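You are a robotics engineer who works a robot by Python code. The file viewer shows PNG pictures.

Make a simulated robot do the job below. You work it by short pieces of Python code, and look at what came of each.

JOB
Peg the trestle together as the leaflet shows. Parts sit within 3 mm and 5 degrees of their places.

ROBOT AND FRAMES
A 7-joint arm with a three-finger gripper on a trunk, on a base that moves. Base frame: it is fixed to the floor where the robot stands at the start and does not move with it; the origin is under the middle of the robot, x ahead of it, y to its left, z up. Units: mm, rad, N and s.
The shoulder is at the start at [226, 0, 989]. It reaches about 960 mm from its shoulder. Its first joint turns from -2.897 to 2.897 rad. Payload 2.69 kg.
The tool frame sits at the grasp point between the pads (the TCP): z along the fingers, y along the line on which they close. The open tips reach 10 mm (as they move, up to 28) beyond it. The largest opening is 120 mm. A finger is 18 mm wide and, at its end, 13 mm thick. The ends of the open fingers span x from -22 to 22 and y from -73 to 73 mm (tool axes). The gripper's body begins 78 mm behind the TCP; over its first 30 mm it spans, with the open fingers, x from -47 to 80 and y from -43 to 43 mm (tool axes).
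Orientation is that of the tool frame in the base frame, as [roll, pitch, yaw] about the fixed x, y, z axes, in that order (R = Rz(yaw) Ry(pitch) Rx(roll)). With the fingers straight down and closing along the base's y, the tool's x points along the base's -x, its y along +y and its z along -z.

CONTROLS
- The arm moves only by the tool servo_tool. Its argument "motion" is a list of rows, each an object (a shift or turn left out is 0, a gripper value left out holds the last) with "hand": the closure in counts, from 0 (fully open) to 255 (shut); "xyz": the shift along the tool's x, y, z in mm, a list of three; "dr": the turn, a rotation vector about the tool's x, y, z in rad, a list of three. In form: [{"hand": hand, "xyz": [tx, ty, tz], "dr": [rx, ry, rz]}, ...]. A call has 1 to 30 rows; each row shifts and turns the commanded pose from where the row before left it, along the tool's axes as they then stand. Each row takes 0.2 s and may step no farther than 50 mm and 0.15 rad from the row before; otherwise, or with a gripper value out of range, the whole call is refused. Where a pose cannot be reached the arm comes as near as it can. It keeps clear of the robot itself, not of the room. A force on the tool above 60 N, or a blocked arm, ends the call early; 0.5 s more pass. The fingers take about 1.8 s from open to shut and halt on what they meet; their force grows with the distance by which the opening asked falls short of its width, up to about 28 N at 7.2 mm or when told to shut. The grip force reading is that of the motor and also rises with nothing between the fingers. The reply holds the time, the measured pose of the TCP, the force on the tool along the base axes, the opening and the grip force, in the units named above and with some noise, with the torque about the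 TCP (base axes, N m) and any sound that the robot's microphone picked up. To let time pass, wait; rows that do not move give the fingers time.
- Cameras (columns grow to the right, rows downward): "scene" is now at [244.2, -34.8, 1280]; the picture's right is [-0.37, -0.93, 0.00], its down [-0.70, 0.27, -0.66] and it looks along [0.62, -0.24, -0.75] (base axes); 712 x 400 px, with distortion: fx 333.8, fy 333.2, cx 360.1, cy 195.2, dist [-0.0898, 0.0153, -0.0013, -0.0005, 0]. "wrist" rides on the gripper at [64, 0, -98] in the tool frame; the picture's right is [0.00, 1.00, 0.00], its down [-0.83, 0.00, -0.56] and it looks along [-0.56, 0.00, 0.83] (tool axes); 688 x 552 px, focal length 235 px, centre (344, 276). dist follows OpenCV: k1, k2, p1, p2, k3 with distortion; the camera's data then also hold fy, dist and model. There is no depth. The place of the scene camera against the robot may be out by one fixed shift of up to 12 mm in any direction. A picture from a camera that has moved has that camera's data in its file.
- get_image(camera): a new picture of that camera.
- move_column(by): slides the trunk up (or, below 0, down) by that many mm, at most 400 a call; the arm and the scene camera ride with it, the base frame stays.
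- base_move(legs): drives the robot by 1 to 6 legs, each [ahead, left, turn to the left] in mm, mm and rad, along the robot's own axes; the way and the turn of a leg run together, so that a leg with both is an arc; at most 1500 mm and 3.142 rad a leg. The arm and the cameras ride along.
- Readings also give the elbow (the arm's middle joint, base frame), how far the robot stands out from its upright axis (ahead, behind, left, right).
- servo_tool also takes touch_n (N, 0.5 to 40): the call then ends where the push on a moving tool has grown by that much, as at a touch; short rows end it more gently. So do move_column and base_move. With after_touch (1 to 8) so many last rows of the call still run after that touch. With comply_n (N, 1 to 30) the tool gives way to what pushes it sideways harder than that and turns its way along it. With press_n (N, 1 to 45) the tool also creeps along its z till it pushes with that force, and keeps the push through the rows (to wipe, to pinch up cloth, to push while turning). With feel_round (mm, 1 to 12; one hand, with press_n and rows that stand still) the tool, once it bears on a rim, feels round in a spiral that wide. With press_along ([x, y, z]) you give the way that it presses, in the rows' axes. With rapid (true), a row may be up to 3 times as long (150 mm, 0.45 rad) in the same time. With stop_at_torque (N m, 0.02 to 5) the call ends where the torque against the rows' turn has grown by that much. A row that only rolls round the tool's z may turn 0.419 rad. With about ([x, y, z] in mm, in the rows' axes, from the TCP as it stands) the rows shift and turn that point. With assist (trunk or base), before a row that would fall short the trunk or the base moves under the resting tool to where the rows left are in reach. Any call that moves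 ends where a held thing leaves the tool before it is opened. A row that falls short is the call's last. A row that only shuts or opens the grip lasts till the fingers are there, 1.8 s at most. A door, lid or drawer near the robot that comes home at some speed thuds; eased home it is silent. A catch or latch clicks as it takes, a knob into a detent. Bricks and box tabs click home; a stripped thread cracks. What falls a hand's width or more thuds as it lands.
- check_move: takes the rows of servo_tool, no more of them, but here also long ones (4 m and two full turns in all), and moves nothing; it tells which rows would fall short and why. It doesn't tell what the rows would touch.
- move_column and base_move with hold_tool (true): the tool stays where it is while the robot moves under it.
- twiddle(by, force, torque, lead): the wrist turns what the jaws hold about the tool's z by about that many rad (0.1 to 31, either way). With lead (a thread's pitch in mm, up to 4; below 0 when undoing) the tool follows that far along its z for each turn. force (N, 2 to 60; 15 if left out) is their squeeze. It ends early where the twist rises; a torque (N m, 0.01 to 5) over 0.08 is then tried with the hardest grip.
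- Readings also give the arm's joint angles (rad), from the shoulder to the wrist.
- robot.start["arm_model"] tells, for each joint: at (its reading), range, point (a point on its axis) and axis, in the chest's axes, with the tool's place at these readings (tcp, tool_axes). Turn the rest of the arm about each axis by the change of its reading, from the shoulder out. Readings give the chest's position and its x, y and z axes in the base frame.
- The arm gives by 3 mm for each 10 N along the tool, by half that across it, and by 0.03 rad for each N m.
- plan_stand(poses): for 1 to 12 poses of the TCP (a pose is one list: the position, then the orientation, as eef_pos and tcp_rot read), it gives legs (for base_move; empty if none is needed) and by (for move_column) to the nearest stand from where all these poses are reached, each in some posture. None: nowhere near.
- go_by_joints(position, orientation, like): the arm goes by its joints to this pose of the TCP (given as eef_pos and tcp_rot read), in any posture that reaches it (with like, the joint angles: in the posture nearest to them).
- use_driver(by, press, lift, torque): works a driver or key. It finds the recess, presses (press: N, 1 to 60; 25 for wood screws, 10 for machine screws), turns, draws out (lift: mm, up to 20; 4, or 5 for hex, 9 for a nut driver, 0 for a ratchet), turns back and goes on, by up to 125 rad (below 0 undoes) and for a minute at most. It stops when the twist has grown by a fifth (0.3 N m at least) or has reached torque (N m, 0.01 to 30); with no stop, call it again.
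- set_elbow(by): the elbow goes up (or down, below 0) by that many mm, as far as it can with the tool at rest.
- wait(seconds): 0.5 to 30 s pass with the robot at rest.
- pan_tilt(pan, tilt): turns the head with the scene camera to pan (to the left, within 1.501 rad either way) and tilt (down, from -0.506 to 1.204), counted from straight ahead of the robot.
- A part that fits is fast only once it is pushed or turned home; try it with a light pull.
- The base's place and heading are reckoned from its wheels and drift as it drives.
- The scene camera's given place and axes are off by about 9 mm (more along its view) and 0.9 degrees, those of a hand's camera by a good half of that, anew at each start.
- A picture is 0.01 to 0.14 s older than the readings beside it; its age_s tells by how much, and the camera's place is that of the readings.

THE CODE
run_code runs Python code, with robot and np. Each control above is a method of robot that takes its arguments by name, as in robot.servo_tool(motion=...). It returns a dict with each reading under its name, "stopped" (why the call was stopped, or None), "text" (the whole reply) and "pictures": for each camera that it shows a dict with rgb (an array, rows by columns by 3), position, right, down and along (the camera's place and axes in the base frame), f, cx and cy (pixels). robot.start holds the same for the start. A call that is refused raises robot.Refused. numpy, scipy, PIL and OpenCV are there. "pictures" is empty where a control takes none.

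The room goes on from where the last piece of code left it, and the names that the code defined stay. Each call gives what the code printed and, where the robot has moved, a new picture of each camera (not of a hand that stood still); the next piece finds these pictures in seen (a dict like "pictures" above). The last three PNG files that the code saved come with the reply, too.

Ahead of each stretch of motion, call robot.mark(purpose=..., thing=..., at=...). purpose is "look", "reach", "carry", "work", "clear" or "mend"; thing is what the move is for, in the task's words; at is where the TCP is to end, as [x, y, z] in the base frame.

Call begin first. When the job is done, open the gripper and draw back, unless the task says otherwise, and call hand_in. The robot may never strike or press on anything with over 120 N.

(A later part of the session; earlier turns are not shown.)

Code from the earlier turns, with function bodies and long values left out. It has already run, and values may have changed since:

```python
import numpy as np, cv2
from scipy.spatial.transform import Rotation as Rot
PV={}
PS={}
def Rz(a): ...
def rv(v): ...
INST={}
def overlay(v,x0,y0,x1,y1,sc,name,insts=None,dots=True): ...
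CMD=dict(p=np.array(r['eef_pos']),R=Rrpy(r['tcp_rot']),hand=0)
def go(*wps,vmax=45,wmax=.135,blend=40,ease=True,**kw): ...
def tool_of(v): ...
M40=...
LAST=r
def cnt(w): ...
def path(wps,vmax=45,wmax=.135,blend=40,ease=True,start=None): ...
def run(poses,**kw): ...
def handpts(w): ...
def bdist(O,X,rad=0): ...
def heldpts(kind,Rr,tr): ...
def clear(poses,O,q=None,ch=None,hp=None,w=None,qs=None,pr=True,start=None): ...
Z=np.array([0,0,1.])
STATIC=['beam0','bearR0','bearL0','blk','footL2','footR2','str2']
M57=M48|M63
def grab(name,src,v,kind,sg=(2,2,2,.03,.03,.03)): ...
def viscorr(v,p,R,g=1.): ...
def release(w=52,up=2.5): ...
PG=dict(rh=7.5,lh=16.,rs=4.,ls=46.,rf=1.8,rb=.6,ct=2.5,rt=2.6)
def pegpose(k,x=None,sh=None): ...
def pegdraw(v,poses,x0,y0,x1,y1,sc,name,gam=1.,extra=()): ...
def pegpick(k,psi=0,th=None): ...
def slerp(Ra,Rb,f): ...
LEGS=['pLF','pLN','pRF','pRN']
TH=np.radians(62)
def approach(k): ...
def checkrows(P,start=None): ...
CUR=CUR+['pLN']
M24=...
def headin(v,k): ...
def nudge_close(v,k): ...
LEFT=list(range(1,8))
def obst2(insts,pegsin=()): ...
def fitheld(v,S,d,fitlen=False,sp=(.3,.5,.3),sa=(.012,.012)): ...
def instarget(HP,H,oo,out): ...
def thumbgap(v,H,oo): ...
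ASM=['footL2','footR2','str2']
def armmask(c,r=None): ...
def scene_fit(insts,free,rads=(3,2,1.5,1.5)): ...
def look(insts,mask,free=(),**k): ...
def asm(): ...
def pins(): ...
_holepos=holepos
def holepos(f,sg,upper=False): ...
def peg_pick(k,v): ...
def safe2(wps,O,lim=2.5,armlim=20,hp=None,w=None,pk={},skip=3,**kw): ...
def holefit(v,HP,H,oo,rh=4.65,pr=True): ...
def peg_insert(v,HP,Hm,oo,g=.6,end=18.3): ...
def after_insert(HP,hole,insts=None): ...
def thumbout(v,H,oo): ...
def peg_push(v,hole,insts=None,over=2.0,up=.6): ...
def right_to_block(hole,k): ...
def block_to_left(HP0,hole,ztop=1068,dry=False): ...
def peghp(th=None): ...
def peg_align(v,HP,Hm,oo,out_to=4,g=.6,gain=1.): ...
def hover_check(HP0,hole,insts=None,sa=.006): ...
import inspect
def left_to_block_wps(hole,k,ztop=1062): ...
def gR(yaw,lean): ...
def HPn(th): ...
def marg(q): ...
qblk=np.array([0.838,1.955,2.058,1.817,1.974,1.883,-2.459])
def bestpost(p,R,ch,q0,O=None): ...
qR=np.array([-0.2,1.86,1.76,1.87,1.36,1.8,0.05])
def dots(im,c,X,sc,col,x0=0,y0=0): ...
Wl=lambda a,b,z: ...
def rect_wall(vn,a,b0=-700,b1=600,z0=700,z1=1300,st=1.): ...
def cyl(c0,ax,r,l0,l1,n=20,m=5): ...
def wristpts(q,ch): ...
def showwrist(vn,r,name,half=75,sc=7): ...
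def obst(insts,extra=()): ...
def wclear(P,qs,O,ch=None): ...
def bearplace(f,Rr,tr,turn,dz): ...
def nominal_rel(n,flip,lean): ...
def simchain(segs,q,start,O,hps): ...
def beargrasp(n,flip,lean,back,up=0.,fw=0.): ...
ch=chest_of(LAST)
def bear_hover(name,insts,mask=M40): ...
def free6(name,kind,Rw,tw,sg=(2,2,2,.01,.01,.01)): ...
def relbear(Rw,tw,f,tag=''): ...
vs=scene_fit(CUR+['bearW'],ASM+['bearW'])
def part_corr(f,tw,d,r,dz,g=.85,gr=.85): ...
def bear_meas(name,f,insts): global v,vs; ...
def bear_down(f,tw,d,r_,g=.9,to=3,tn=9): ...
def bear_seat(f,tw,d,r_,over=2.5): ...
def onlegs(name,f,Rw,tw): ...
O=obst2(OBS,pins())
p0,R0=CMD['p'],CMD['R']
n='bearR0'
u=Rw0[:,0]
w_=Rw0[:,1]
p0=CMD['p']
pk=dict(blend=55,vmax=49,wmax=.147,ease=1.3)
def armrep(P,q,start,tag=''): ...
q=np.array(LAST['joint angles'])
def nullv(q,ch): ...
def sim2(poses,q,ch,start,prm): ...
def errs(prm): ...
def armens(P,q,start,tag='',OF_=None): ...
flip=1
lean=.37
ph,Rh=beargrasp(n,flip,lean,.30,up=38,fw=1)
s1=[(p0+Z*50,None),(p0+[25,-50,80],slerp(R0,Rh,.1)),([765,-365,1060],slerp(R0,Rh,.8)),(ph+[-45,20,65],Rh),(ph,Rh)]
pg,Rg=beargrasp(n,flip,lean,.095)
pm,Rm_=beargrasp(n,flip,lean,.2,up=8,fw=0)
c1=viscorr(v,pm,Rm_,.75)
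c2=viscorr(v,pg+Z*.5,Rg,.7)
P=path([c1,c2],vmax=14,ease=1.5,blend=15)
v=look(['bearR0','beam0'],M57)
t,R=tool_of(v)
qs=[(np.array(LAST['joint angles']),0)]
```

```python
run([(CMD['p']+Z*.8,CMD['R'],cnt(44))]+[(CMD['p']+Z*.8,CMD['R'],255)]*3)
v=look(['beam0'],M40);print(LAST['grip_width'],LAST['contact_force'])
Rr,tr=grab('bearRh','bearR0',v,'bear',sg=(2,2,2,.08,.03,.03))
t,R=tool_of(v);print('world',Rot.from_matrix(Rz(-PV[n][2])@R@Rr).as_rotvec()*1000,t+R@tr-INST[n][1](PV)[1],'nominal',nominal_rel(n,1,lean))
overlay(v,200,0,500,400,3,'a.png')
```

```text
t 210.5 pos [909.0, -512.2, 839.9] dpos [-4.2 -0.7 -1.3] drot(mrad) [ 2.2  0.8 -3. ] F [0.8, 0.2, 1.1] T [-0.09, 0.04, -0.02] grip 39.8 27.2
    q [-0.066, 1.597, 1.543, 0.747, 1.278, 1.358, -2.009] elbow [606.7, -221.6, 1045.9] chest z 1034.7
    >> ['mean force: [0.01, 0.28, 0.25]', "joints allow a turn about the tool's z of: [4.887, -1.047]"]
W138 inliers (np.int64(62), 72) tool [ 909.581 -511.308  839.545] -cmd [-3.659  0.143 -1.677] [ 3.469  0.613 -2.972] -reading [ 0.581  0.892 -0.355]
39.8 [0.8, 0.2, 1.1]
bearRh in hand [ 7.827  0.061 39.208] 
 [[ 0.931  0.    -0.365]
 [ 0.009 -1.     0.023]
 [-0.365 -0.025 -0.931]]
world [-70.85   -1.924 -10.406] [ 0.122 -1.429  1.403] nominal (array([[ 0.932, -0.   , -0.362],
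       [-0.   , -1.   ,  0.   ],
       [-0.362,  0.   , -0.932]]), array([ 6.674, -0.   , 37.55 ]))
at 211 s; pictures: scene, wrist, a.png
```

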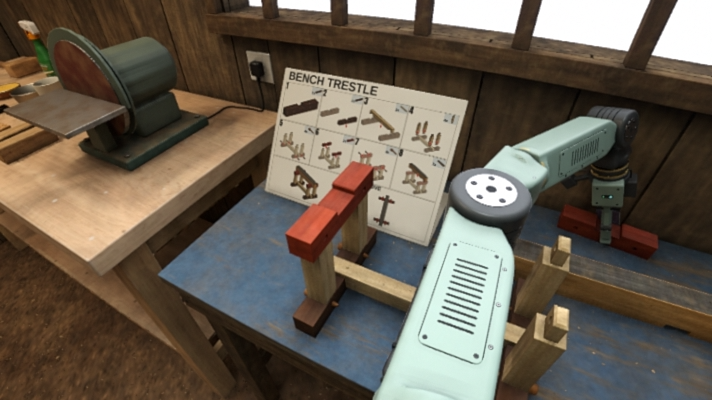

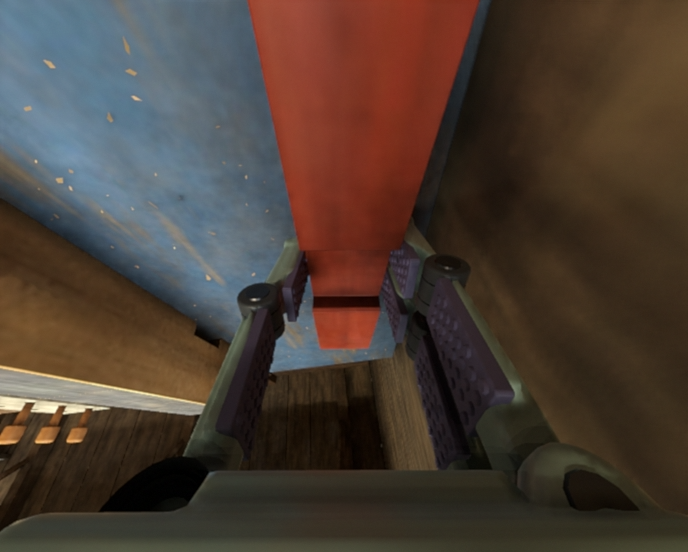

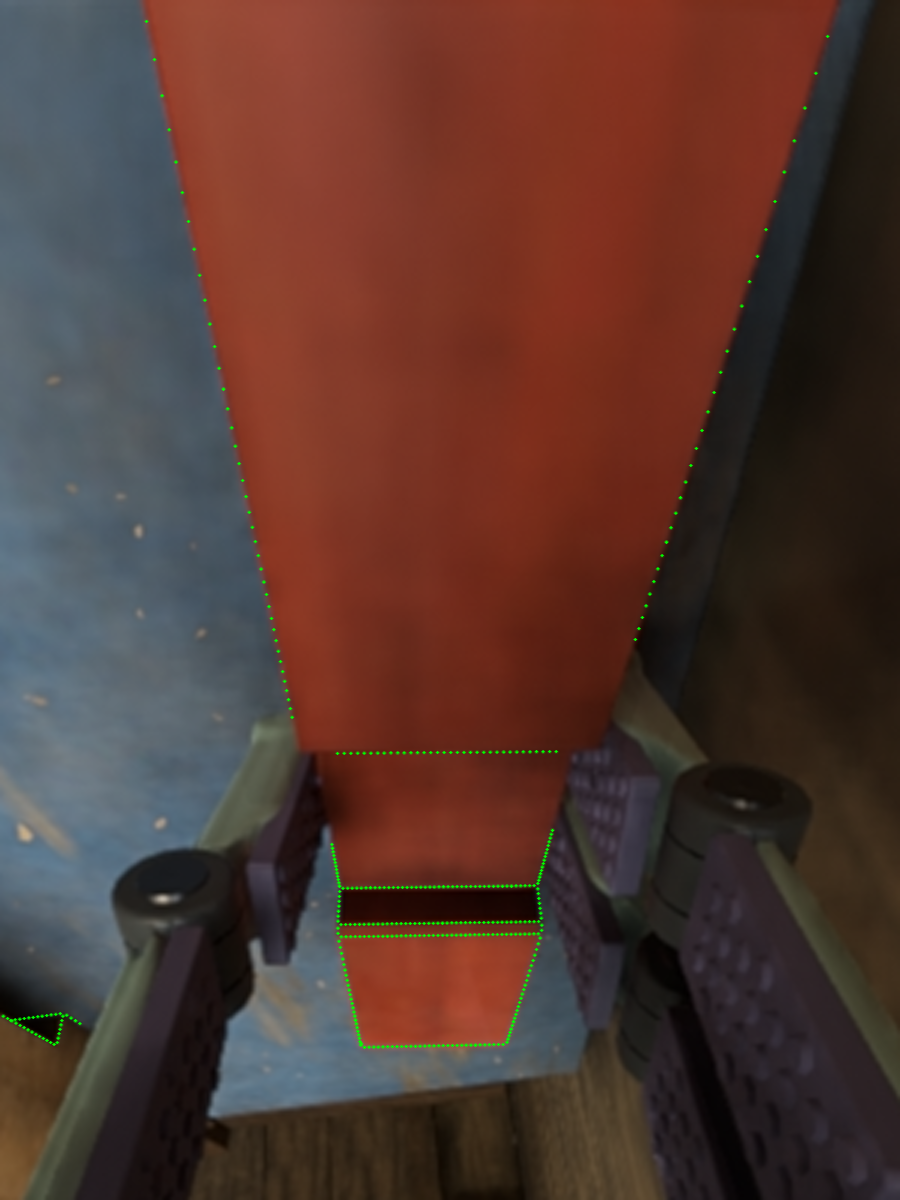

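```python
STATIC.remove('bearR0');OBS=STATIC+LEGS;CUR.remove('bearR0')
O=obst2(OBS,pins());p_,R_=CMD['p'],CMD['R']
pp,Rp=bearplace('footR2',Rr,tr,0,41);pp=pp+[2,-.5,0];print(pp,Rp[:,0],Rp[:,2])
s3=[(p_+w_*10+Z*11,rv(-u*.08)@R_),(p_+w_*70+Z*65,rv(-u*.08)@R_),([765,-450,1050],slerp(R_,Rp,.4)),(pp+[35,-20,26],slerp(R_,Rp,.95)),(pp+Z*10,Rp),(pp,Rp)]
pk=dict(blend=60,vmax=49,wmax=.147,ease=1.2);hp=heldpts('bear',Rr,tr)
P=path(s3,**pk);qs=armens(P,LAST['joint angles'],(CMD['p'],CMD['R']));print(wclear(P,qs,O),len(P));checkrows(P)
hc=[bdist(O,hp@x[1].T+x[0])[:2] for x in P];print(hc)
assert min(x[0] for x in hc[1:])>8 and wclear(P,qs,O)[0]>15
robot.mark(purpose='carry',thing='bearer',at=(pp-Z*41).round().tolist())
safe2(s3,O,hp=hp,w=40,pk=pk,skip=1,armlim=10)
tw,d,r_=bear_meas('bearRh','footR2',CUR);overlay(v,0,0,688,552,2,'a.png');overlay(vs,440,200,640,400,5,'b.png')
```

```text
[ 592.446 -333.543 1048.535] [ 0.925 -0.1   -0.365] [-0.366  0.014 -0.931]
 19 41@0 end z1150 jl0.00 ik0.000 | 41@0 end z1173 jl0.00 ik0.000 | 41@0 end z1189 jl0.05 ik0.000 | 41@0 end z1182 jl0.02 ik0.000
(19.5, 'sill', 0) 19
   check: every row is in reach
[(5.4, 'table'), (17.2, 'table'), (45.5, 'table'), (44.1, 'beam0'), (48.0, 'beam0'), (80.3, 'beam0'), (113.1, 'beam0'), (121.7, 'sill'), (101.3, 'pRF'), (73.8, 'pRF'), (50.0, 'pRF'), (34.6, 'pRF'), (33.2, 'pRF'), (33.1, 'pRN'), (24.9, 'pRN'), (19.5, 'pRN'), (14.6, 'pRN'), (12.1, 'pRN'), (11.0, 'pRN')]
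  n 18 {'fing': (24.4, 'table', 0), 'body': (36.4, 'wall', 0), 'arm': (12.0, 'sill', 0), 'held': (11.0, 'pRN', 17), 'jl': (0.0, 'j6', 11), 'ikerr': (-0.0, '', 0)} maxdq 0.18 
     q [-0.663  1.862  1.19   1.777  0.812  1.983 -1.257] elbow [ 533.  -27. 1151.]
t 214.8 pos [590.0, -334.5, 1049.1] dpos [-2.4 -1.   0.6] drot(mrad) [ 2.4 -0.3  1.4] F [0.2, 0.5, -1.7] T [-0.04, -0.01, 0.01] grip 39.8 27.7
    q [-0.689, 1.92, 1.229, 1.787, 0.777, 1.936, -1.223] elbow [524.5, -23.3, 1169.7] chest z 1034.4
    >> ["joints allow a turn about the tool's z of: [4.189, -1.92]"]
W139 inliers (np.int64(620), 753) tool [ 590.487 -335.388 1048.56 ] -cmd [-1.959 -1.845  0.025] [ 5.041 -3.524  2.295] -reading [ 0.487 -0.888 -0.54 ]
in hand [ 8.077  0.06  38.9  ] [ 0.001 -1.    -0.025] [ 0.932  0.01  -0.362]
wrist along, across, up [ 0.76 -2.12 41.2 ] roll,pitch,yaw mrad [4.9 0.6 1.4]
scene along, across, up [ 1.03 -0.56 40.93] roll,pitch,yaw mrad [ 4.  -0.4  3.1]
frame: ('footL2', [615.755, -14.806, -0.112]) ('footR2', [583.133, -333.3, -0.107]) ('str2', [599.451, -174.053, 1.468])
at 215 s; pictures: scene, wrist, a.png, b.png
```

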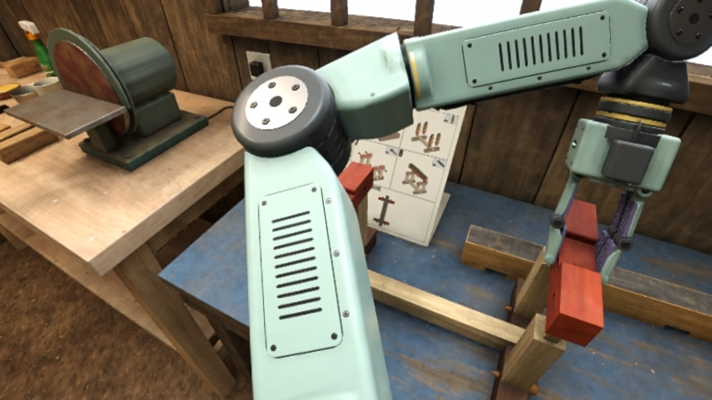

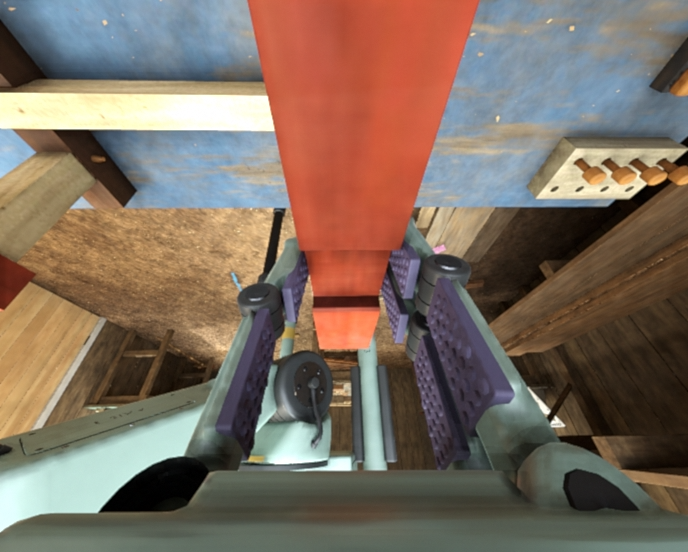

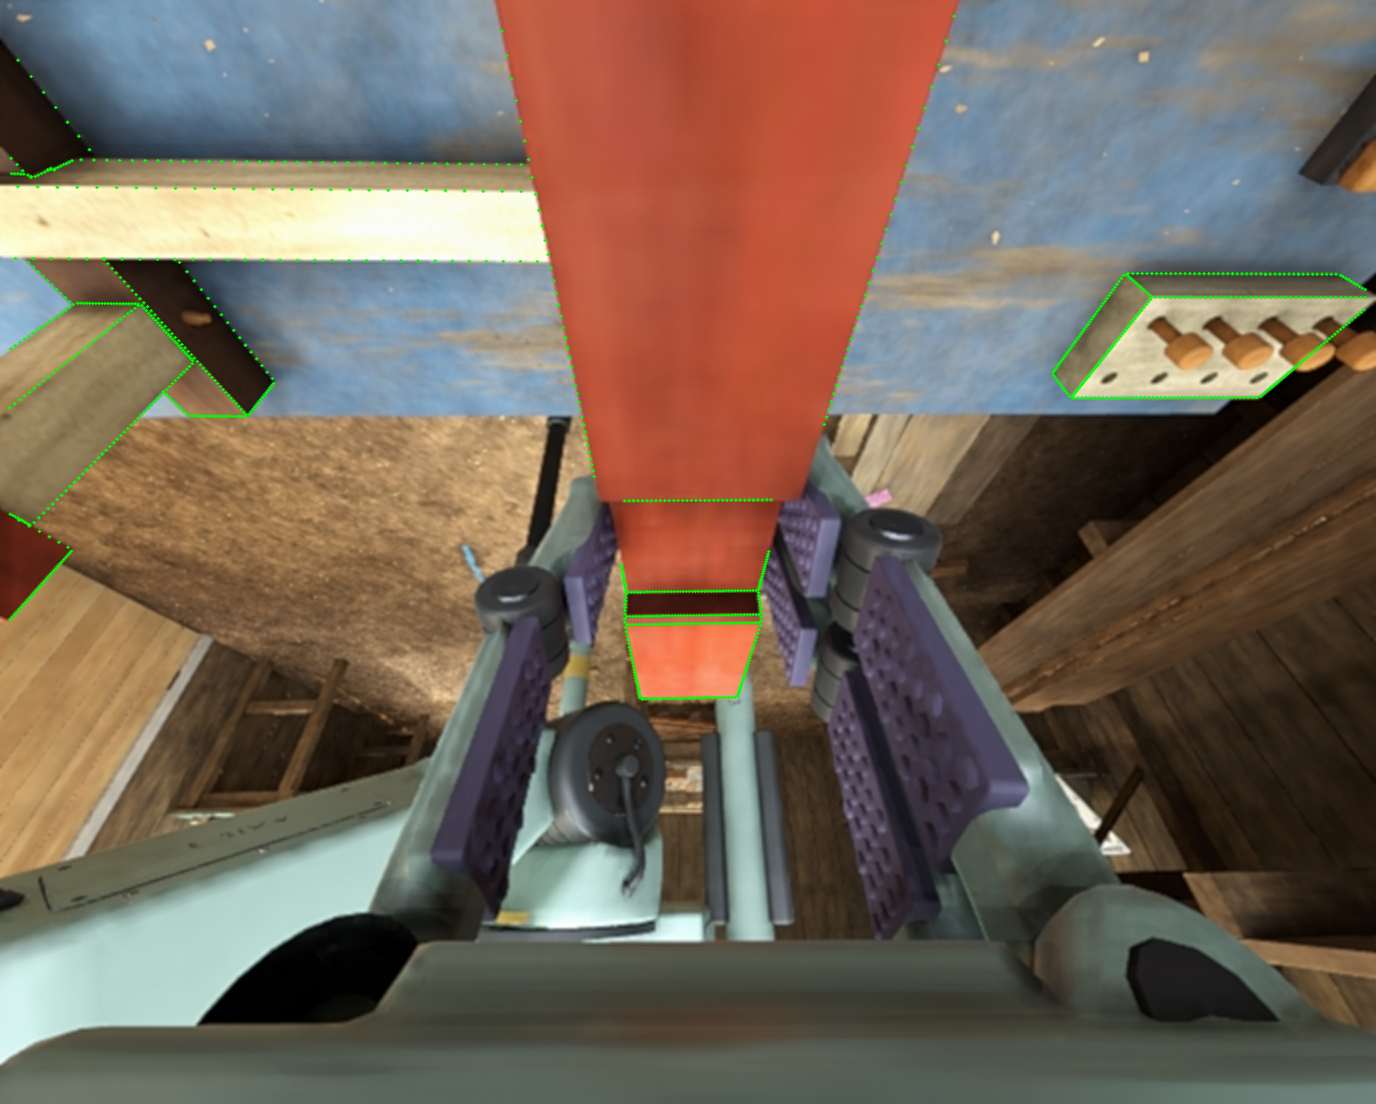

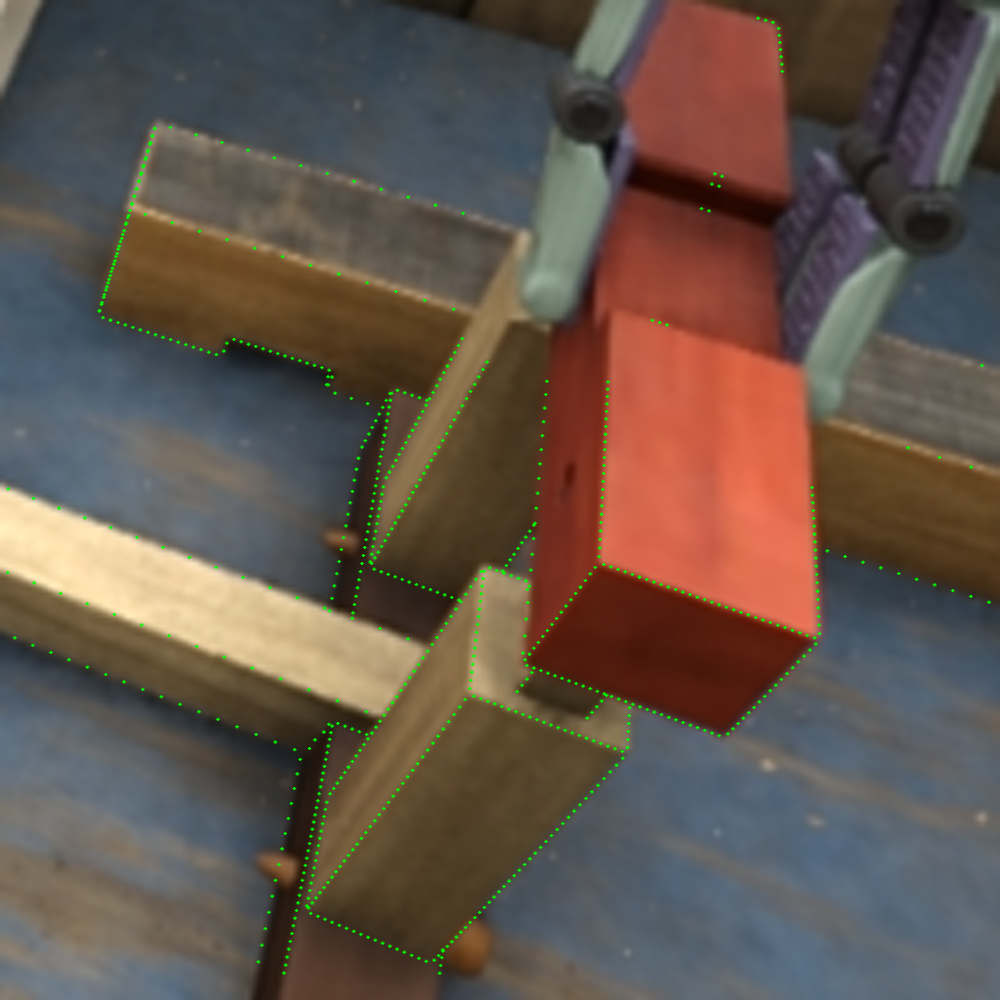

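```python
go(part_corr('footR2',tw,np.array([.9,-1.0,41.1]),np.array([.004,0,.002]),35.5,g=1.),vmax=3.5,ease=1.)
tw,d,r_=bear_meas('bearRh','footR2',CUR)
```

```text
t 215.7 pos [588.3, -333.9, 1043.6] dpos [-3.4 -1.6  0.7] drot(mrad) [ 5.8 -0.7  4.1] F [0.7, 0.0, -1.7] T [-0.02, 0.02, 0.01] grip 39.8 27.0
    q [-0.695, 1.913, 1.234, 1.801, 0.782, 1.927, -1.223] elbow [525.1, -20.4, 1165.0] chest z 1034.4
    >> ["joints allow a turn about the tool's z of: [4.189, -1.92]"]
W141 inliers (np.int64(616), 739) tool [ 589.268 -334.412 1043.241] -cmd [-2.405 -2.08   0.31 ] [ 8.052 -4.29   4.402] -reading [ 0.968 -0.512 -0.359]
in hand [ 8.042  0.062 38.942] [ 0.002 -1.    -0.024] [ 0.932  0.01  -0.362]
wrist along, across, up [-0.38 -1.31 35.85] roll,pitch,yaw mrad [ 3.7 -0.4  1.3]
scene along, across, up [-0.06  0.24 35.59] roll,pitch,yaw mrad [ 3.2 -0.9  3.6]
frame: ('footL2', [615.444, -14.673, -0.113]) ('footR2', [583.073, -333.237, -0.107]) ('str2', [599.27, -173.956, 1.469])
at 216 s; pictures: scene, wrist
```

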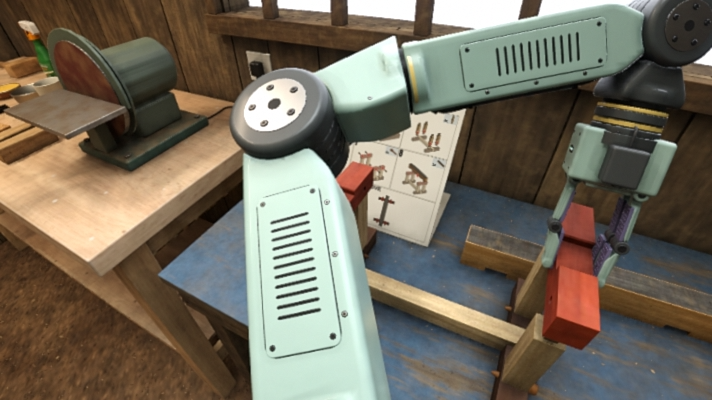

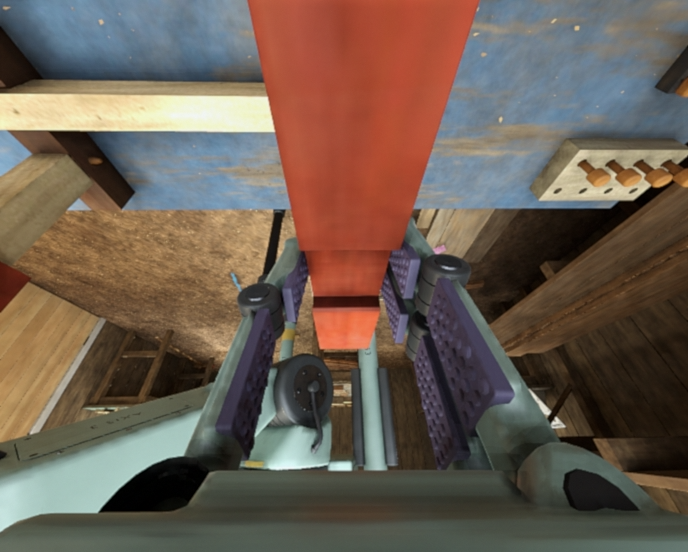

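```python
robot.mark(purpose='carry',thing='bearer',at=(CMD['p']-Z*34).round().tolist())
r=bear_down('footR2',tw,np.array([-.1,-.3,35.7]),r_,to=4.5);print(r['stopped'])
tw,d,r_=bear_meas('bearRh','footR2',CUR)
```

```text
t 218.1 pos [589.0, -332.1, 1010.8] dpos [-2.8 -0.1 -0.9] drot(mrad) [ 8.5 -1.4  5.7] F [0.4, -0.5, -1.6] T [-0.02, 0.0, 0.0] grip 39.8 27.8
    q [-0.705, 1.871, 1.278, 1.854, 0.831, 1.88, -1.22] elbow [525.9, -15.4, 1149.2] chest z 1034.4
    >> ["joints allow a turn about the tool's z of: [4.189, -1.92]"]
None
W143 inliers (np.int64(563), 645) tool [ 590.031 -333.527 1010.192] -cmd [-1.789 -1.552 -1.534] [10.218 -1.475  6.888] -reading [ 1.031 -1.427 -0.608]
in hand [ 8.085 -0.002 38.93 ] [ 0.    -1.    -0.026] [ 0.931  0.01  -0.364]
wrist along, across, up [ 0.26 -0.38  2.82] roll,pitch,yaw mrad [5.  1.7 2.5]
scene along, across, up [-0.09  0.8   2.62] roll,pitch,yaw mrad [4.4 0.6 2.1]
frame: ('footL2', [616.058, -15.181, -0.108]) ('footR2', [583.369, -333.494, -0.107]) ('str2', [599.694, -174.329, 1.468])
at 218 s; pictures: scene, wrist
```

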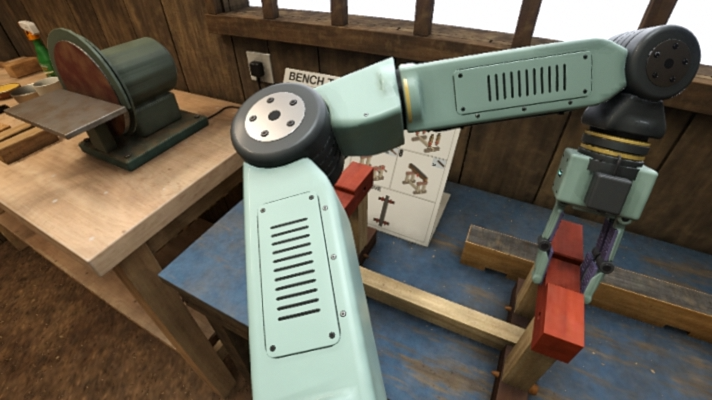

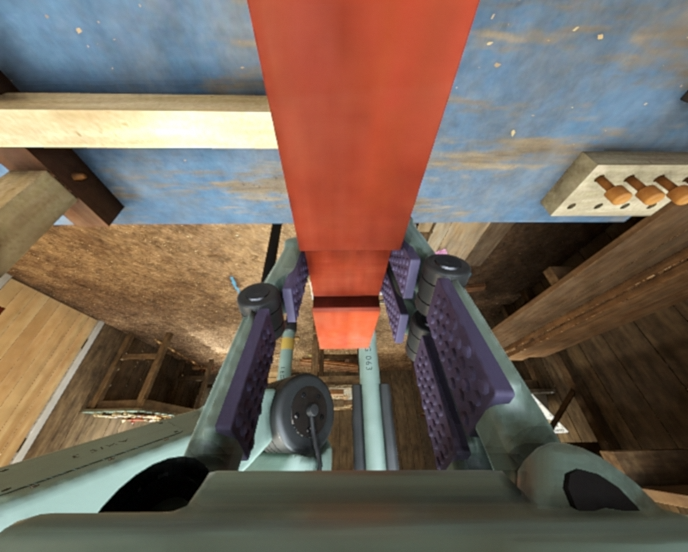

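```python
robot.mark(purpose='work',thing='bearer',at=(CMD['p']-Z*2).round().tolist())
p1,R1=part_corr('footR2',tw,d*[0,0,1],r_,d[2],g=0,gr=.5)
r=run([(p1-Z*z,R1) for z in(1.8,3.4,4.6,4.6,4.6)],touch_n=15);print(r['stopped'])
tw,d,r_=bear_meas('bearRh','footR2',CUR)
```

```text
t 219.3 pos [588.7, -332.0, 1009.6] dpos [-3.1 -0.1  2.5] drot(mrad) [6.5 0.5 0.7] F [0.6, -0.9, 1.3] T [0.0, 0.09, 0.03] grip 39.8 27.8
    q [-0.709, 1.866, 1.278, 1.857, 0.833, 1.878, -1.213] elbow [526.3, -15.3, 1149.6] chest z 1034.5
    >> ['mean force: [0.71, -1.02, 1.89]', "joints allow a turn about the tool's z of: [4.189, -1.92]"]
None
W145 inliers (np.int64(563), 656) tool [ 589.862 -332.402 1008.945] -cmd [-1.943 -0.514  1.816] [ 6.569 -0.895  2.823] -reading [ 1.162 -0.402 -0.655]
in hand [ 8.081  0.001 38.929] [ 0.    -1.    -0.026] [ 0.932  0.01  -0.363]
wrist along, across, up [-0.35  0.73  1.57] roll,pitch,yaw mrad [-1.3  1.7 -2.7]
scene along, across, up [-0.97  1.18  1.41] roll,pitch,yaw mrad [-1.9  0.9 -1.7]
frame: ('footL2', [616.287, -15.138, -0.108]) ('footR2', [583.905, -333.463, -0.107]) ('str2', [600.054, -174.296, 1.469])
at 219 s; pictures: scene, wrist
```

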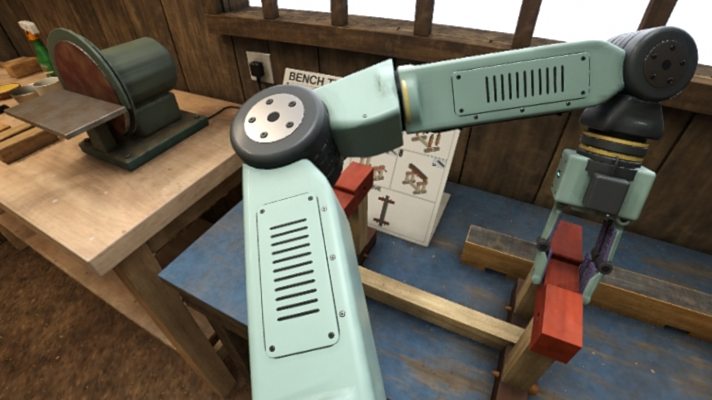

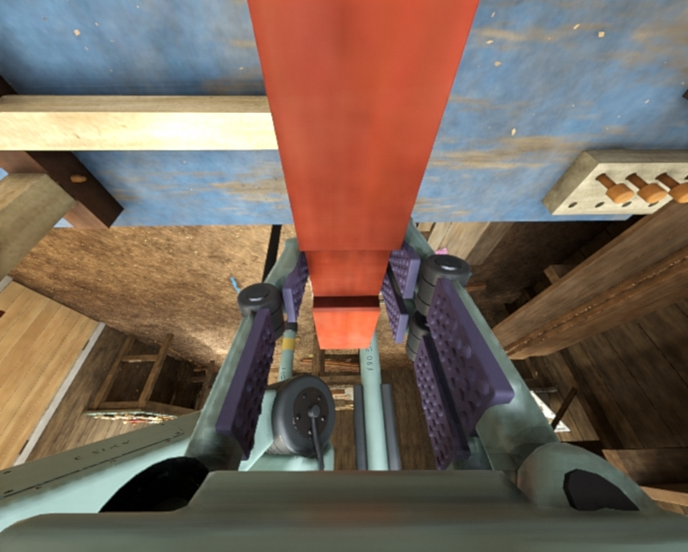

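```python
onlegs('bearR','footR2',*INST['bearW'][1](PV));PV['bearR'][:]=[-.5,.8,1.55,0,0,-.002];PS['bearR'][0][:]=PV['bearR']
STATIC.append('bearR');OBS=STATIC+LEGS;CUR.append('bearR');VIS=CUR;O=obst2(OBS,pins());OF=[x for x in O if x[0] in LEGS+['bearL','bearR','beam0']]
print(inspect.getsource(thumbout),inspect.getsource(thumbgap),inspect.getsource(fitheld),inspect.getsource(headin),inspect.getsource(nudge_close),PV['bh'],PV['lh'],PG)
def instarget2(HP,H,oo,out,psi):
    p,R=instarget(HP,H,oo,out);dR=rv(oo*psi);return H+dR@(p-H),dR@R
for hl in(('footR2',1,True),('footR2',-1,True)):
    H,oo=holepos(*hl)
    for psi in(-.9,-.6,-.3,0,.3,.6):
        p,R=instarget2(HPn(TH),H,oo,16,psi);print(hl,psi,R[:,2].round(2),bestpost(p,R,ch,qR))
for thd in(58,62,66):
    for k in(4,7):
        p,R=pegpick(k,0,np.radians(thd));F_,B_=handpts(24);OO=[x for x in O if x[0]!='peg%d'%k];print(thd,k,bdist(OO,F_@R.T+p)[:2],bdist(OO,B_@R.T+p)[:2])
```

```text
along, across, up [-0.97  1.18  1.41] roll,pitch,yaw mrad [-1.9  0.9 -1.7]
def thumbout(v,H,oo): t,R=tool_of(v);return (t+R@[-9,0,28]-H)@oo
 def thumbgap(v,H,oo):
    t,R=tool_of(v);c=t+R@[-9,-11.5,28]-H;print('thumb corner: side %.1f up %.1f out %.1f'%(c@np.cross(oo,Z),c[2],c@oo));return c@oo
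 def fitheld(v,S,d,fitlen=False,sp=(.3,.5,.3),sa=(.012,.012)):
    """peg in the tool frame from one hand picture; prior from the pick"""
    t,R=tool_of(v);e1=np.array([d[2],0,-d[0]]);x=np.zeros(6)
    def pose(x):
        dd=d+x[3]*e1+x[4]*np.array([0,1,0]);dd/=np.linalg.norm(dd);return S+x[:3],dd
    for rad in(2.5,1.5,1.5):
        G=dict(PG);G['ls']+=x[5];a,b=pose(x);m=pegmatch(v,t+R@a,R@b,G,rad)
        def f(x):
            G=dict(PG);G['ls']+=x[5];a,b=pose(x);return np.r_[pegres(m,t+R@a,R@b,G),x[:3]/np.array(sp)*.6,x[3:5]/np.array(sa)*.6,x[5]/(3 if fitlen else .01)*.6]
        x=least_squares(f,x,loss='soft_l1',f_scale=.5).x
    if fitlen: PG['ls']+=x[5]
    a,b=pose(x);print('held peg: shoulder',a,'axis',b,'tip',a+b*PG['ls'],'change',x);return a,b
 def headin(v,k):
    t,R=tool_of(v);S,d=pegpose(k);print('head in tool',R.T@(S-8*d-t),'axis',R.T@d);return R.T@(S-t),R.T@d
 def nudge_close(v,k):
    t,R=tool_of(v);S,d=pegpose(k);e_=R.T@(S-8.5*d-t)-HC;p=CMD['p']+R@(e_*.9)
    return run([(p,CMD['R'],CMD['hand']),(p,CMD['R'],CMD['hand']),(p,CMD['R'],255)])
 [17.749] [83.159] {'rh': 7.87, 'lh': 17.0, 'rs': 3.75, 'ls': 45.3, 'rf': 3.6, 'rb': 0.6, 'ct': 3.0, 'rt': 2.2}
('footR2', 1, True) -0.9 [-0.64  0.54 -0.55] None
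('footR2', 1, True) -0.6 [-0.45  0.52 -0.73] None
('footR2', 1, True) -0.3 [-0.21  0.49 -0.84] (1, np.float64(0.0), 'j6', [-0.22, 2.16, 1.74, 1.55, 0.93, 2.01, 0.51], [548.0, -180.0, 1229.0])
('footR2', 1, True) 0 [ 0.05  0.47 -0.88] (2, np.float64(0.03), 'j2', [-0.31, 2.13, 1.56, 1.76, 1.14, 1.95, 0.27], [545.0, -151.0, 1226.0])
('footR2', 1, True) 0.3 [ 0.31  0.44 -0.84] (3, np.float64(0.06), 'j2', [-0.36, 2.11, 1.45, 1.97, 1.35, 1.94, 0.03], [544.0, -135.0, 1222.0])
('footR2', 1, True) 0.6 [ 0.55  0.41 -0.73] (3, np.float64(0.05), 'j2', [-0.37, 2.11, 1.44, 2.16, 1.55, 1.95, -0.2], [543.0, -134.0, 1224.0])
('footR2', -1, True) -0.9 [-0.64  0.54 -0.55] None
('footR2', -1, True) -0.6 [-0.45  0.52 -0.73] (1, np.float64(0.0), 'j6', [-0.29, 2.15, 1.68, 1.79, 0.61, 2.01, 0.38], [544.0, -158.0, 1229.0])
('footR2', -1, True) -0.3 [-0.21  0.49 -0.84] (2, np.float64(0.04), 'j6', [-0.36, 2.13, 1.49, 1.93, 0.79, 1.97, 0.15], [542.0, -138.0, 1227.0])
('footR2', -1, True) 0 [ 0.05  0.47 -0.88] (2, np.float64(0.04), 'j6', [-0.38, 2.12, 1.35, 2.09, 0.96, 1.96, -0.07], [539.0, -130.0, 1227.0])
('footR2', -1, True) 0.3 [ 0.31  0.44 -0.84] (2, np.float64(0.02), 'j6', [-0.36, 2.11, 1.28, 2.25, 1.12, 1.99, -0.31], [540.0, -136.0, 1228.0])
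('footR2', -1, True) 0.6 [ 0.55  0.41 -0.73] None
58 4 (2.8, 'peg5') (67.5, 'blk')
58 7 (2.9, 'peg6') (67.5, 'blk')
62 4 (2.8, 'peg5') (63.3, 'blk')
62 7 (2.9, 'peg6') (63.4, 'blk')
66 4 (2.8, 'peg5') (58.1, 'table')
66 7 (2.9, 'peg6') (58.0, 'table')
at 219 s; pictures: none, as the robot has not moved
```

```python
for thd in(62,68,72,76):
    th=np.radians(thd);print('TH',thd)
    for k in(4,5,6,7):
        print('  pick',k,[ (psi,(bestpost(*pegpick(k,psi,th),ch,qblk) or [0,0,0])[1:3]) for psi in(0,.15)])
    for hl in(('footR2',1,True),('footR2',-1,True)):
        H,oo=holepos(*hl);print('  ',hl,[(bestpost(*instarget(HPn(th),H,oo,out),ch,qR) or [0,0,0])[1:3] for out in(60,16)])
```

```text
TH 62
  pick 4 [(0, (np.float64(0.11), 'j2')), (0.15, (np.float64(0.15), 'j2'))]
  pick 5 [(0, (np.float64(0.14), 'j2')), (0.15, (np.float64(0.17), 'j6'))]
  pick 6 [(0, (np.float64(0.17), 'j2')), (0.15, (np.float64(0.19), 'j6'))]
  pick 7 [(0, (np.float64(0.19), 'j6')), (0.15, (np.float64(0.21), 'j6'))]
   ('footR2', 1, True) [(np.float64(0.04), 'j2'), (np.float64(0.03), 'j2')]
   ('footR2', -1, True) [(np.float64(0.03), 'j6'), (np.float64(0.04), 'j6')]
TH 68
  pick 4 [(0, (np.float64(0.09), 'j2')), (0.15, (np.float64(0.12), 'j6'))]
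  pick 5 [(0, (np.float64(0.12), 'j2')), (0.15, (np.float64(0.14), 'j6'))]
  pick 6 [(0, (np.float64(0.15), 'j2')), (0.15, (np.float64(0.16), 'j6'))]
  pick 7 [(0, (np.float64(0.17), 'j6')), (0.15, (np.float64(0.18), 'j6'))]
   ('footR2', 1, True) [(np.float64(0.06), 'j2'), (np.float64(0.08), 'j6')]
   ('footR2', -1, True) [(np.float64(0.07), 'j2'), (np.float64(0.07), 'j6')]
TH 72
  pick 4 [(0, (np.float64(0.07), 'j2')), (0.15, (np.float64(0.1), 'j6'))]
  pick 5 [(0, (np.float64(0.1), 'j2')), (0.15, (np.float64(0.12), 'j6'))]
  pick 6 [(0, (np.float64(0.13), 'j2')), (0.15, (np.float64(0.15), 'j6'))]
  pick 7 [(0, (np.float64(0.16), 'j2')), (0.15, (np.float64(0.17), 'j6'))]
   ('footR2', 1, True) [(np.float64(0.11), 'j6'), (np.float64(0.1), 'j2')]
   ('footR2', -1, True) [(np.float64(0.1), 'j6'), (np.float64(0.11), 'j6')]
TH 76
  pick 4 [(0, (np.float64(0.08), 'j2')), (0.15, (np.float64(0.08), 'j6'))]
  pick 5 [(0, (np.float64(0.09), 'j2')), (0.15, (np.float64(0.11), 'j6'))]
  pick 6 [(0, (np.float64(0.11), 'j2')), (0.15, (np.float64(0.13), 'j2'))]
  pick 7 [(0, (np.float64(0.15), 'j2')), (0.15, (np.float64(0.16), 'j2'))]
   ('footR2', 1, True) [(np.float64(0.12), 'j2'), (np.float64(0.13), 'j6')]
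   ('footR2', -1, True) [(np.float64(0.14), 'j2'), (np.float64(0.14), 'j2')]
at 219 s; pictures: none, as the robot has not moved
```

```python
def holepos(f,sg,upper=False):
    if not upper: H,o_=_holepos(f,sg,False);return H+Z*.55,o_
    side=1 if f=='footL2' else -1;R,t=INST['bearL' if side>0 else 'bearR'][1](PV);o_=R[:,1]*side*[1,1,0];o_/=np.linalg.norm(o_)
    return t+R@[sg*60,side*20,17.85],o_
TH=np.radians(70);k=7
p0,R0=CMD['p']+Z*1.5,CMD['R'];pa,Ra=approach(k)
s1=[(p0+Z*48,None),(p0+[-15,-60,66],slerp(R0,Ra,.15),cnt(45)),([480,-570,985],slerp(R0,Ra,.66),cnt(24)),(pa,Ra)]
pk=dict(blend=60,vmax=49,wmax=.147)
P=path(s1,start=(p0,R0,cnt(57)),**pk);qs=armens(P,LAST['joint angles'],(p0,R0));clear(P[1:],O,qs=qs[1:]);checkrows(P)
print([bdist(O,handpts(120*(1-x[2]/255))[0]@x[1].T+x[0])[0] for x in P])
```

```text
17 56@0 end z1172 jl0.00 ik0.000 | 60@0 end z1166 jl0.00 ik0.000 | 71@0 end z1172 jl0.09 ik0.000 | 63@0 end z1167 jl0.06 ik0.000
  n 16 {'fing': (11.4, 'bearR', 0), 'body': (82.3, 'bearR', 0), 'arm': (78.9, 'bearL', 0), 'jl': (0.06, 'j2', 7), 'ikerr': (-0.0, '', 0)} maxdq 0.19 
     q [ 0.804  1.995  2.037  1.814  1.982  1.891 -2.408] elbow [ 452. -473. 1168.]
   check: every row is in reach
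[7.2, 11.4, 31.9, 34.9, 45.7, 75.9, 107.4, 129.6, 99.1, 72.6, 53.0, 33.4, 18.4, 14.6, 14.0, 13.4, 12.9]
at 219 s; pictures: scene, wrist
```

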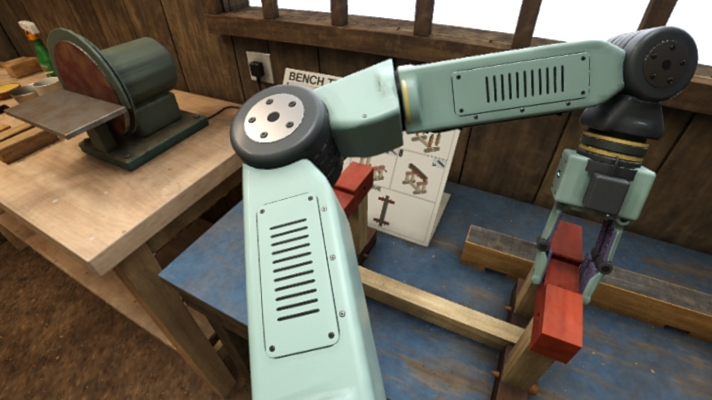

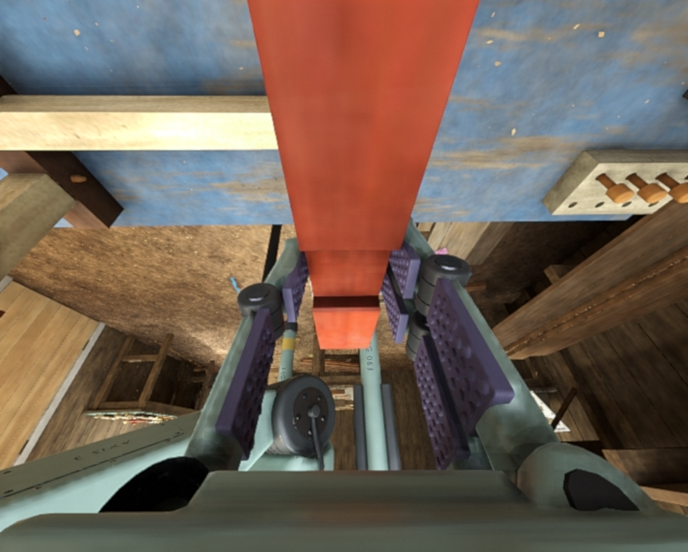

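```python
robot.mark(purpose='clear',thing='bearer',at=(CMD['p']+Z*50).round().tolist())
release(57.5,1.5)
robot.mark(purpose='reach',thing='peg',at=pegpick(k)[0].round().tolist())
safe2(s1,O,pk=pk,skip=1)
v=look(CUR,M24,free=ASM);asm()
vs=scene_fit(CUR,ASM+['bearL','bearR']);asm();print(PV['bearL'],PV['bearR']);overlay(vs,260,140,640,400,3,'a.png')
```

```text
t 220.2 pos [588.7, -331.9, 1009.3] dpos [-3.1 -0.   0.7] drot(mrad) [6.5 0.5 0.7] F [0.2, -0.2, 0.2] T [-0.01, 0.0, -0.02] grip 57.7 0.1
    q [-0.709, 1.866, 1.278, 1.857, 0.833, 1.878, -1.213] elbow [526.2, -15.2, 1148.9] chest z 1034.4
    >> ['mean force: [0.16, 0.03, 0.1]', "joints allow a turn about the tool's z of: [4.189, -1.92]"]
  n 16 {'fing': (11.6, 'bearR', 0), 'body': (82.3, 'bearR', 0), 'arm': (68.0, 'bearL', 0), 'jl': (0.0, 'j2', 5), 'ikerr': (-0.0, '', 0)} maxdq 0.21 
     q [ 0.812  2.012  2.057  1.813  1.966  1.871 -2.415] elbow [ 449. -473. 1173.]
t 223.9 pos [445.2, -731.3, 894.8] dpos [-1.6 -1.5 -1.6] drot(mrad) [6.  0.4 2.1] F [-0.2, -0.4, 0.4] T [0.04, 0.03, 0.0] grip 24.0 0.1
    q [0.791, 1.957, 2.0, 1.805, 2.016, 1.93, -2.388] elbow [457.3, -476.1, 1153.6] chest z 1033.4
    >> ["joints allow a turn about the tool's z of: [5.411, -0.524]"]
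W147 inliers (np.int64(285), 339) tool [ 445.757 -731.018  894.946] -cmd [-1.022 -1.183 -1.464] [7.216 0.031 3.965] -reading [0.557 0.282 0.146]
frame: ('footL2', [616.287, -15.138, -0.108]) ('footR2', [583.467, -333.333, -0.102]) ('str2', [600.054, -174.296, 1.469])
frame: ('footL2', [616.768, -15.651, -0.112]) ('footR2', [583.615, -333.657, -0.107]) ('str2', [600.18, -174.642, 1.467])
[-0.306 -0.448  1.603  0.001 -0.    -0.001] [-0.574  0.401  1.536  0.    -0.    -0.002]
at 224 s; pictures: scene, wrist, a.png
```

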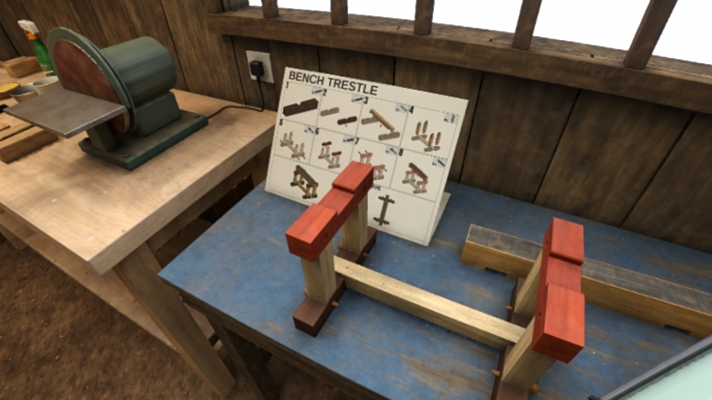

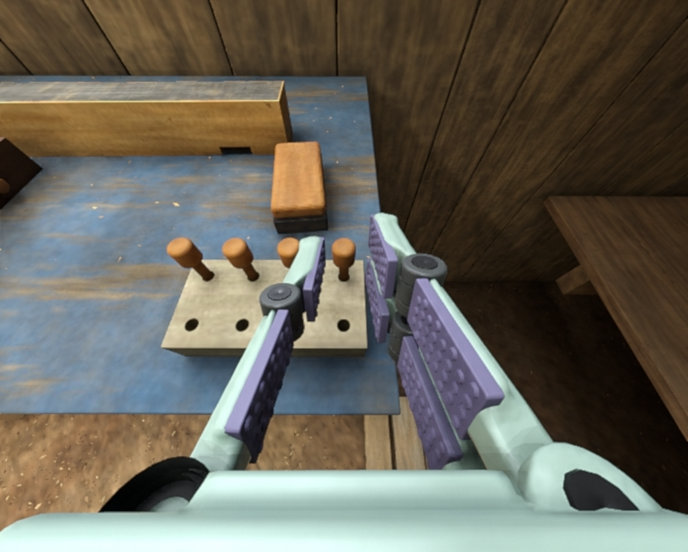

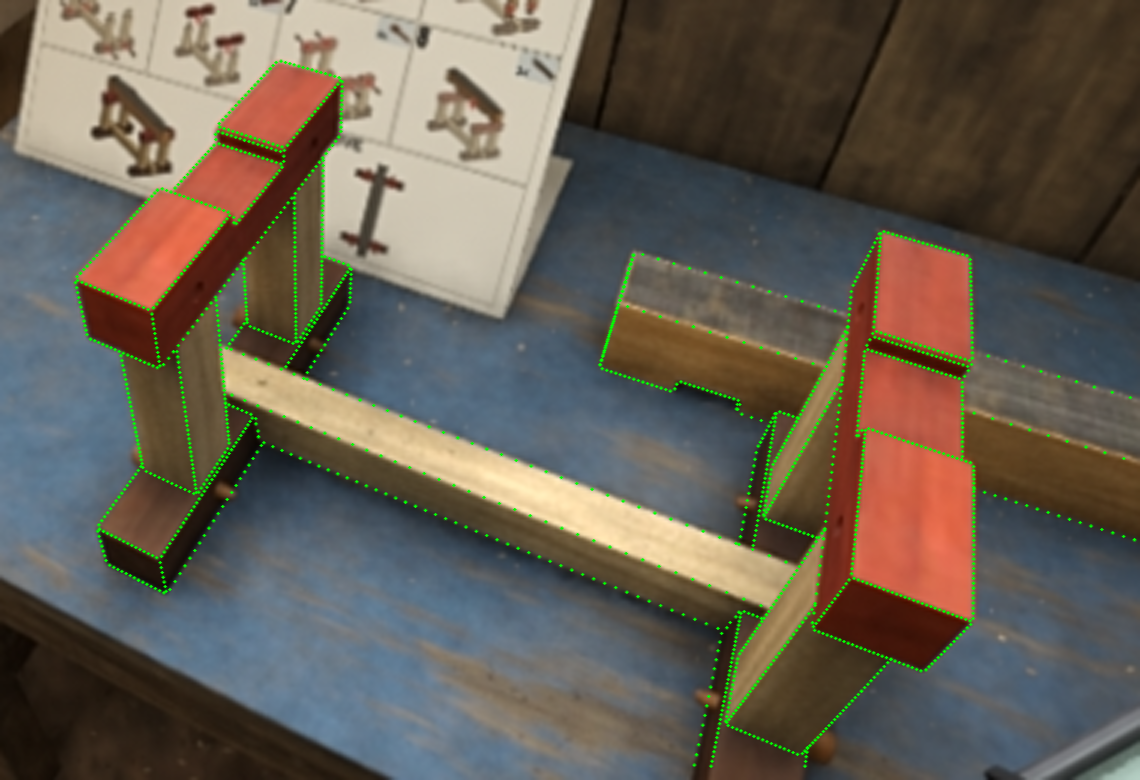

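```python
pegdraw(v,[pegpose(j) for j in LEFT],150,220,380,300,6,'a.png',gam=.7)
HP0=peg_pick(k,v);print(HP0,LAST['grip_width'])
hole=('footR2',1,True)
def block_to_upperR(HP0,hole,dry=False):
    H,oo=holepos(*hole);pi_,Ri=instarget(HP0,H,oo,PG['ls']+6);O=obst2(OBS,pins());p_,R_=CMD['p'],CMD['R']
    wps=[(p_+Z*45,None),(p_+[5,30,72],slerp(R_,Ri,.15)),([pi_[0]*.6+p_[0]*.4,-540,975],slerp(R_,Ri,.62)),(pi_+oo*45,Ri),(pi_,Ri)]
    pk=dict(blend=22,ease=1.2,vmax=49,wmax=.147)
    if dry:
        P=path(wps,**pk);qs=armens(P,LAST['joint angles'],(p_,R_));clear(P[2:],O,hp=peghp(),w=16,qs=qs[2:]);checkrows(P);print([(x[0]-p_).round(1) for x in P[:3]]);return
    robot.mark(purpose='carry',thing='peg',at=pi_.round().tolist())
    return safe2(wps,O,hp=peghp(),w=16,pk=pk,skip=2)
block_to_upperR(HP0,hole,True)
```

```text
arm error [-1.022 -1.183 -1.464] [7.216 0.031 3.965]
t 225.4 pos [465.3, -730.8, 864.4] dpos [-2.9  0.1 -3.7] drot(mrad) [ 8.9 -1.6  6.1] F [0.9, -1.4, -0.2] T [-0.03, 0.03, -0.03] grip 24.0 0.1
    q [0.819, 1.906, 2.11, 1.791, 2.121, 1.939, -2.436] elbow [457.9, -484.4, 1133.8] chest z 1033.4
    >> ["joints allow a turn about the tool's z of: [5.585, -0.524]"]
W149 inliers (np.int64(251), 314) tool [ 466.385 -730.481  864.9  ] -cmd [-1.782  0.469 -3.157] [9.293 1.233 4.727] -reading [1.085 0.319 0.5  ]
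head in tool [ 2.277  1.358 19.848] axis [-0.94   0.001  0.34 ]
t 226.5 pos [467.2, -732.1, 867.4] dpos [-1.8  0.2 -2.9] drot(mrad) [ 8.9 -1.6  6.1] F [-0.7, 0.5, -0.6] T [-0.01, 0.01, 0.03] grip 15.7 27.7
    q [0.819, 1.909, 2.108, 1.784, 2.121, 1.937, -2.429] elbow [456.8, -485.4, 1133.8] chest z 1033.4
    >> ['mean force: [-0.01, 0.0, 0.05]', "joints allow a turn about the tool's z of: [5.585, -0.524]"]
W150 inliers (np.int64(247), 307) tool [ 467.621 -732.302  866.994] -cmd [-1.419 -0.031 -3.324] [9.137 1.22  5.276] -reading [ 0.421 -0.202 -0.406]
head in tool [-0.181 -0.317 19.246] axis [-0.94   0.001  0.34 ]
(array([-7.704,  0.25 , 21.965]), array([-0.94 , -0.008,  0.34 ])) 15.7
 22 86@0 end z1195 jl0.00 ik0.000 | 86@8 end z1196 jl0.00 ik0.000 | 64@7 end z1206 jl0.04 ik0.000 | 76@7 end z1204 jl0.02 ik0.000
  n 20 {'fing': (34.8, 'peg6', 0), 'body': (97.7, 'blk', 0), 'arm': (75.2, 'bearR', 5), 'held': (5.7, 'peg6', 1), 'jl': (0.02, 'j6', 14), 'ikerr': (-0.0, '', 0)} maxdq 0.2 
     q [-0.301  2.053  1.464  1.737  1.151  1.927  0.218] elbow [ 558. -150. 1204.]
   check: every row is in reach
[array([ 0. ,  0. , 13.4]), array([ 0.1,  0.7, 35.8]), array([ 1.7, 10.4, 54.3])]
at 227 s; pictures: scene, wrist, a.png
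```

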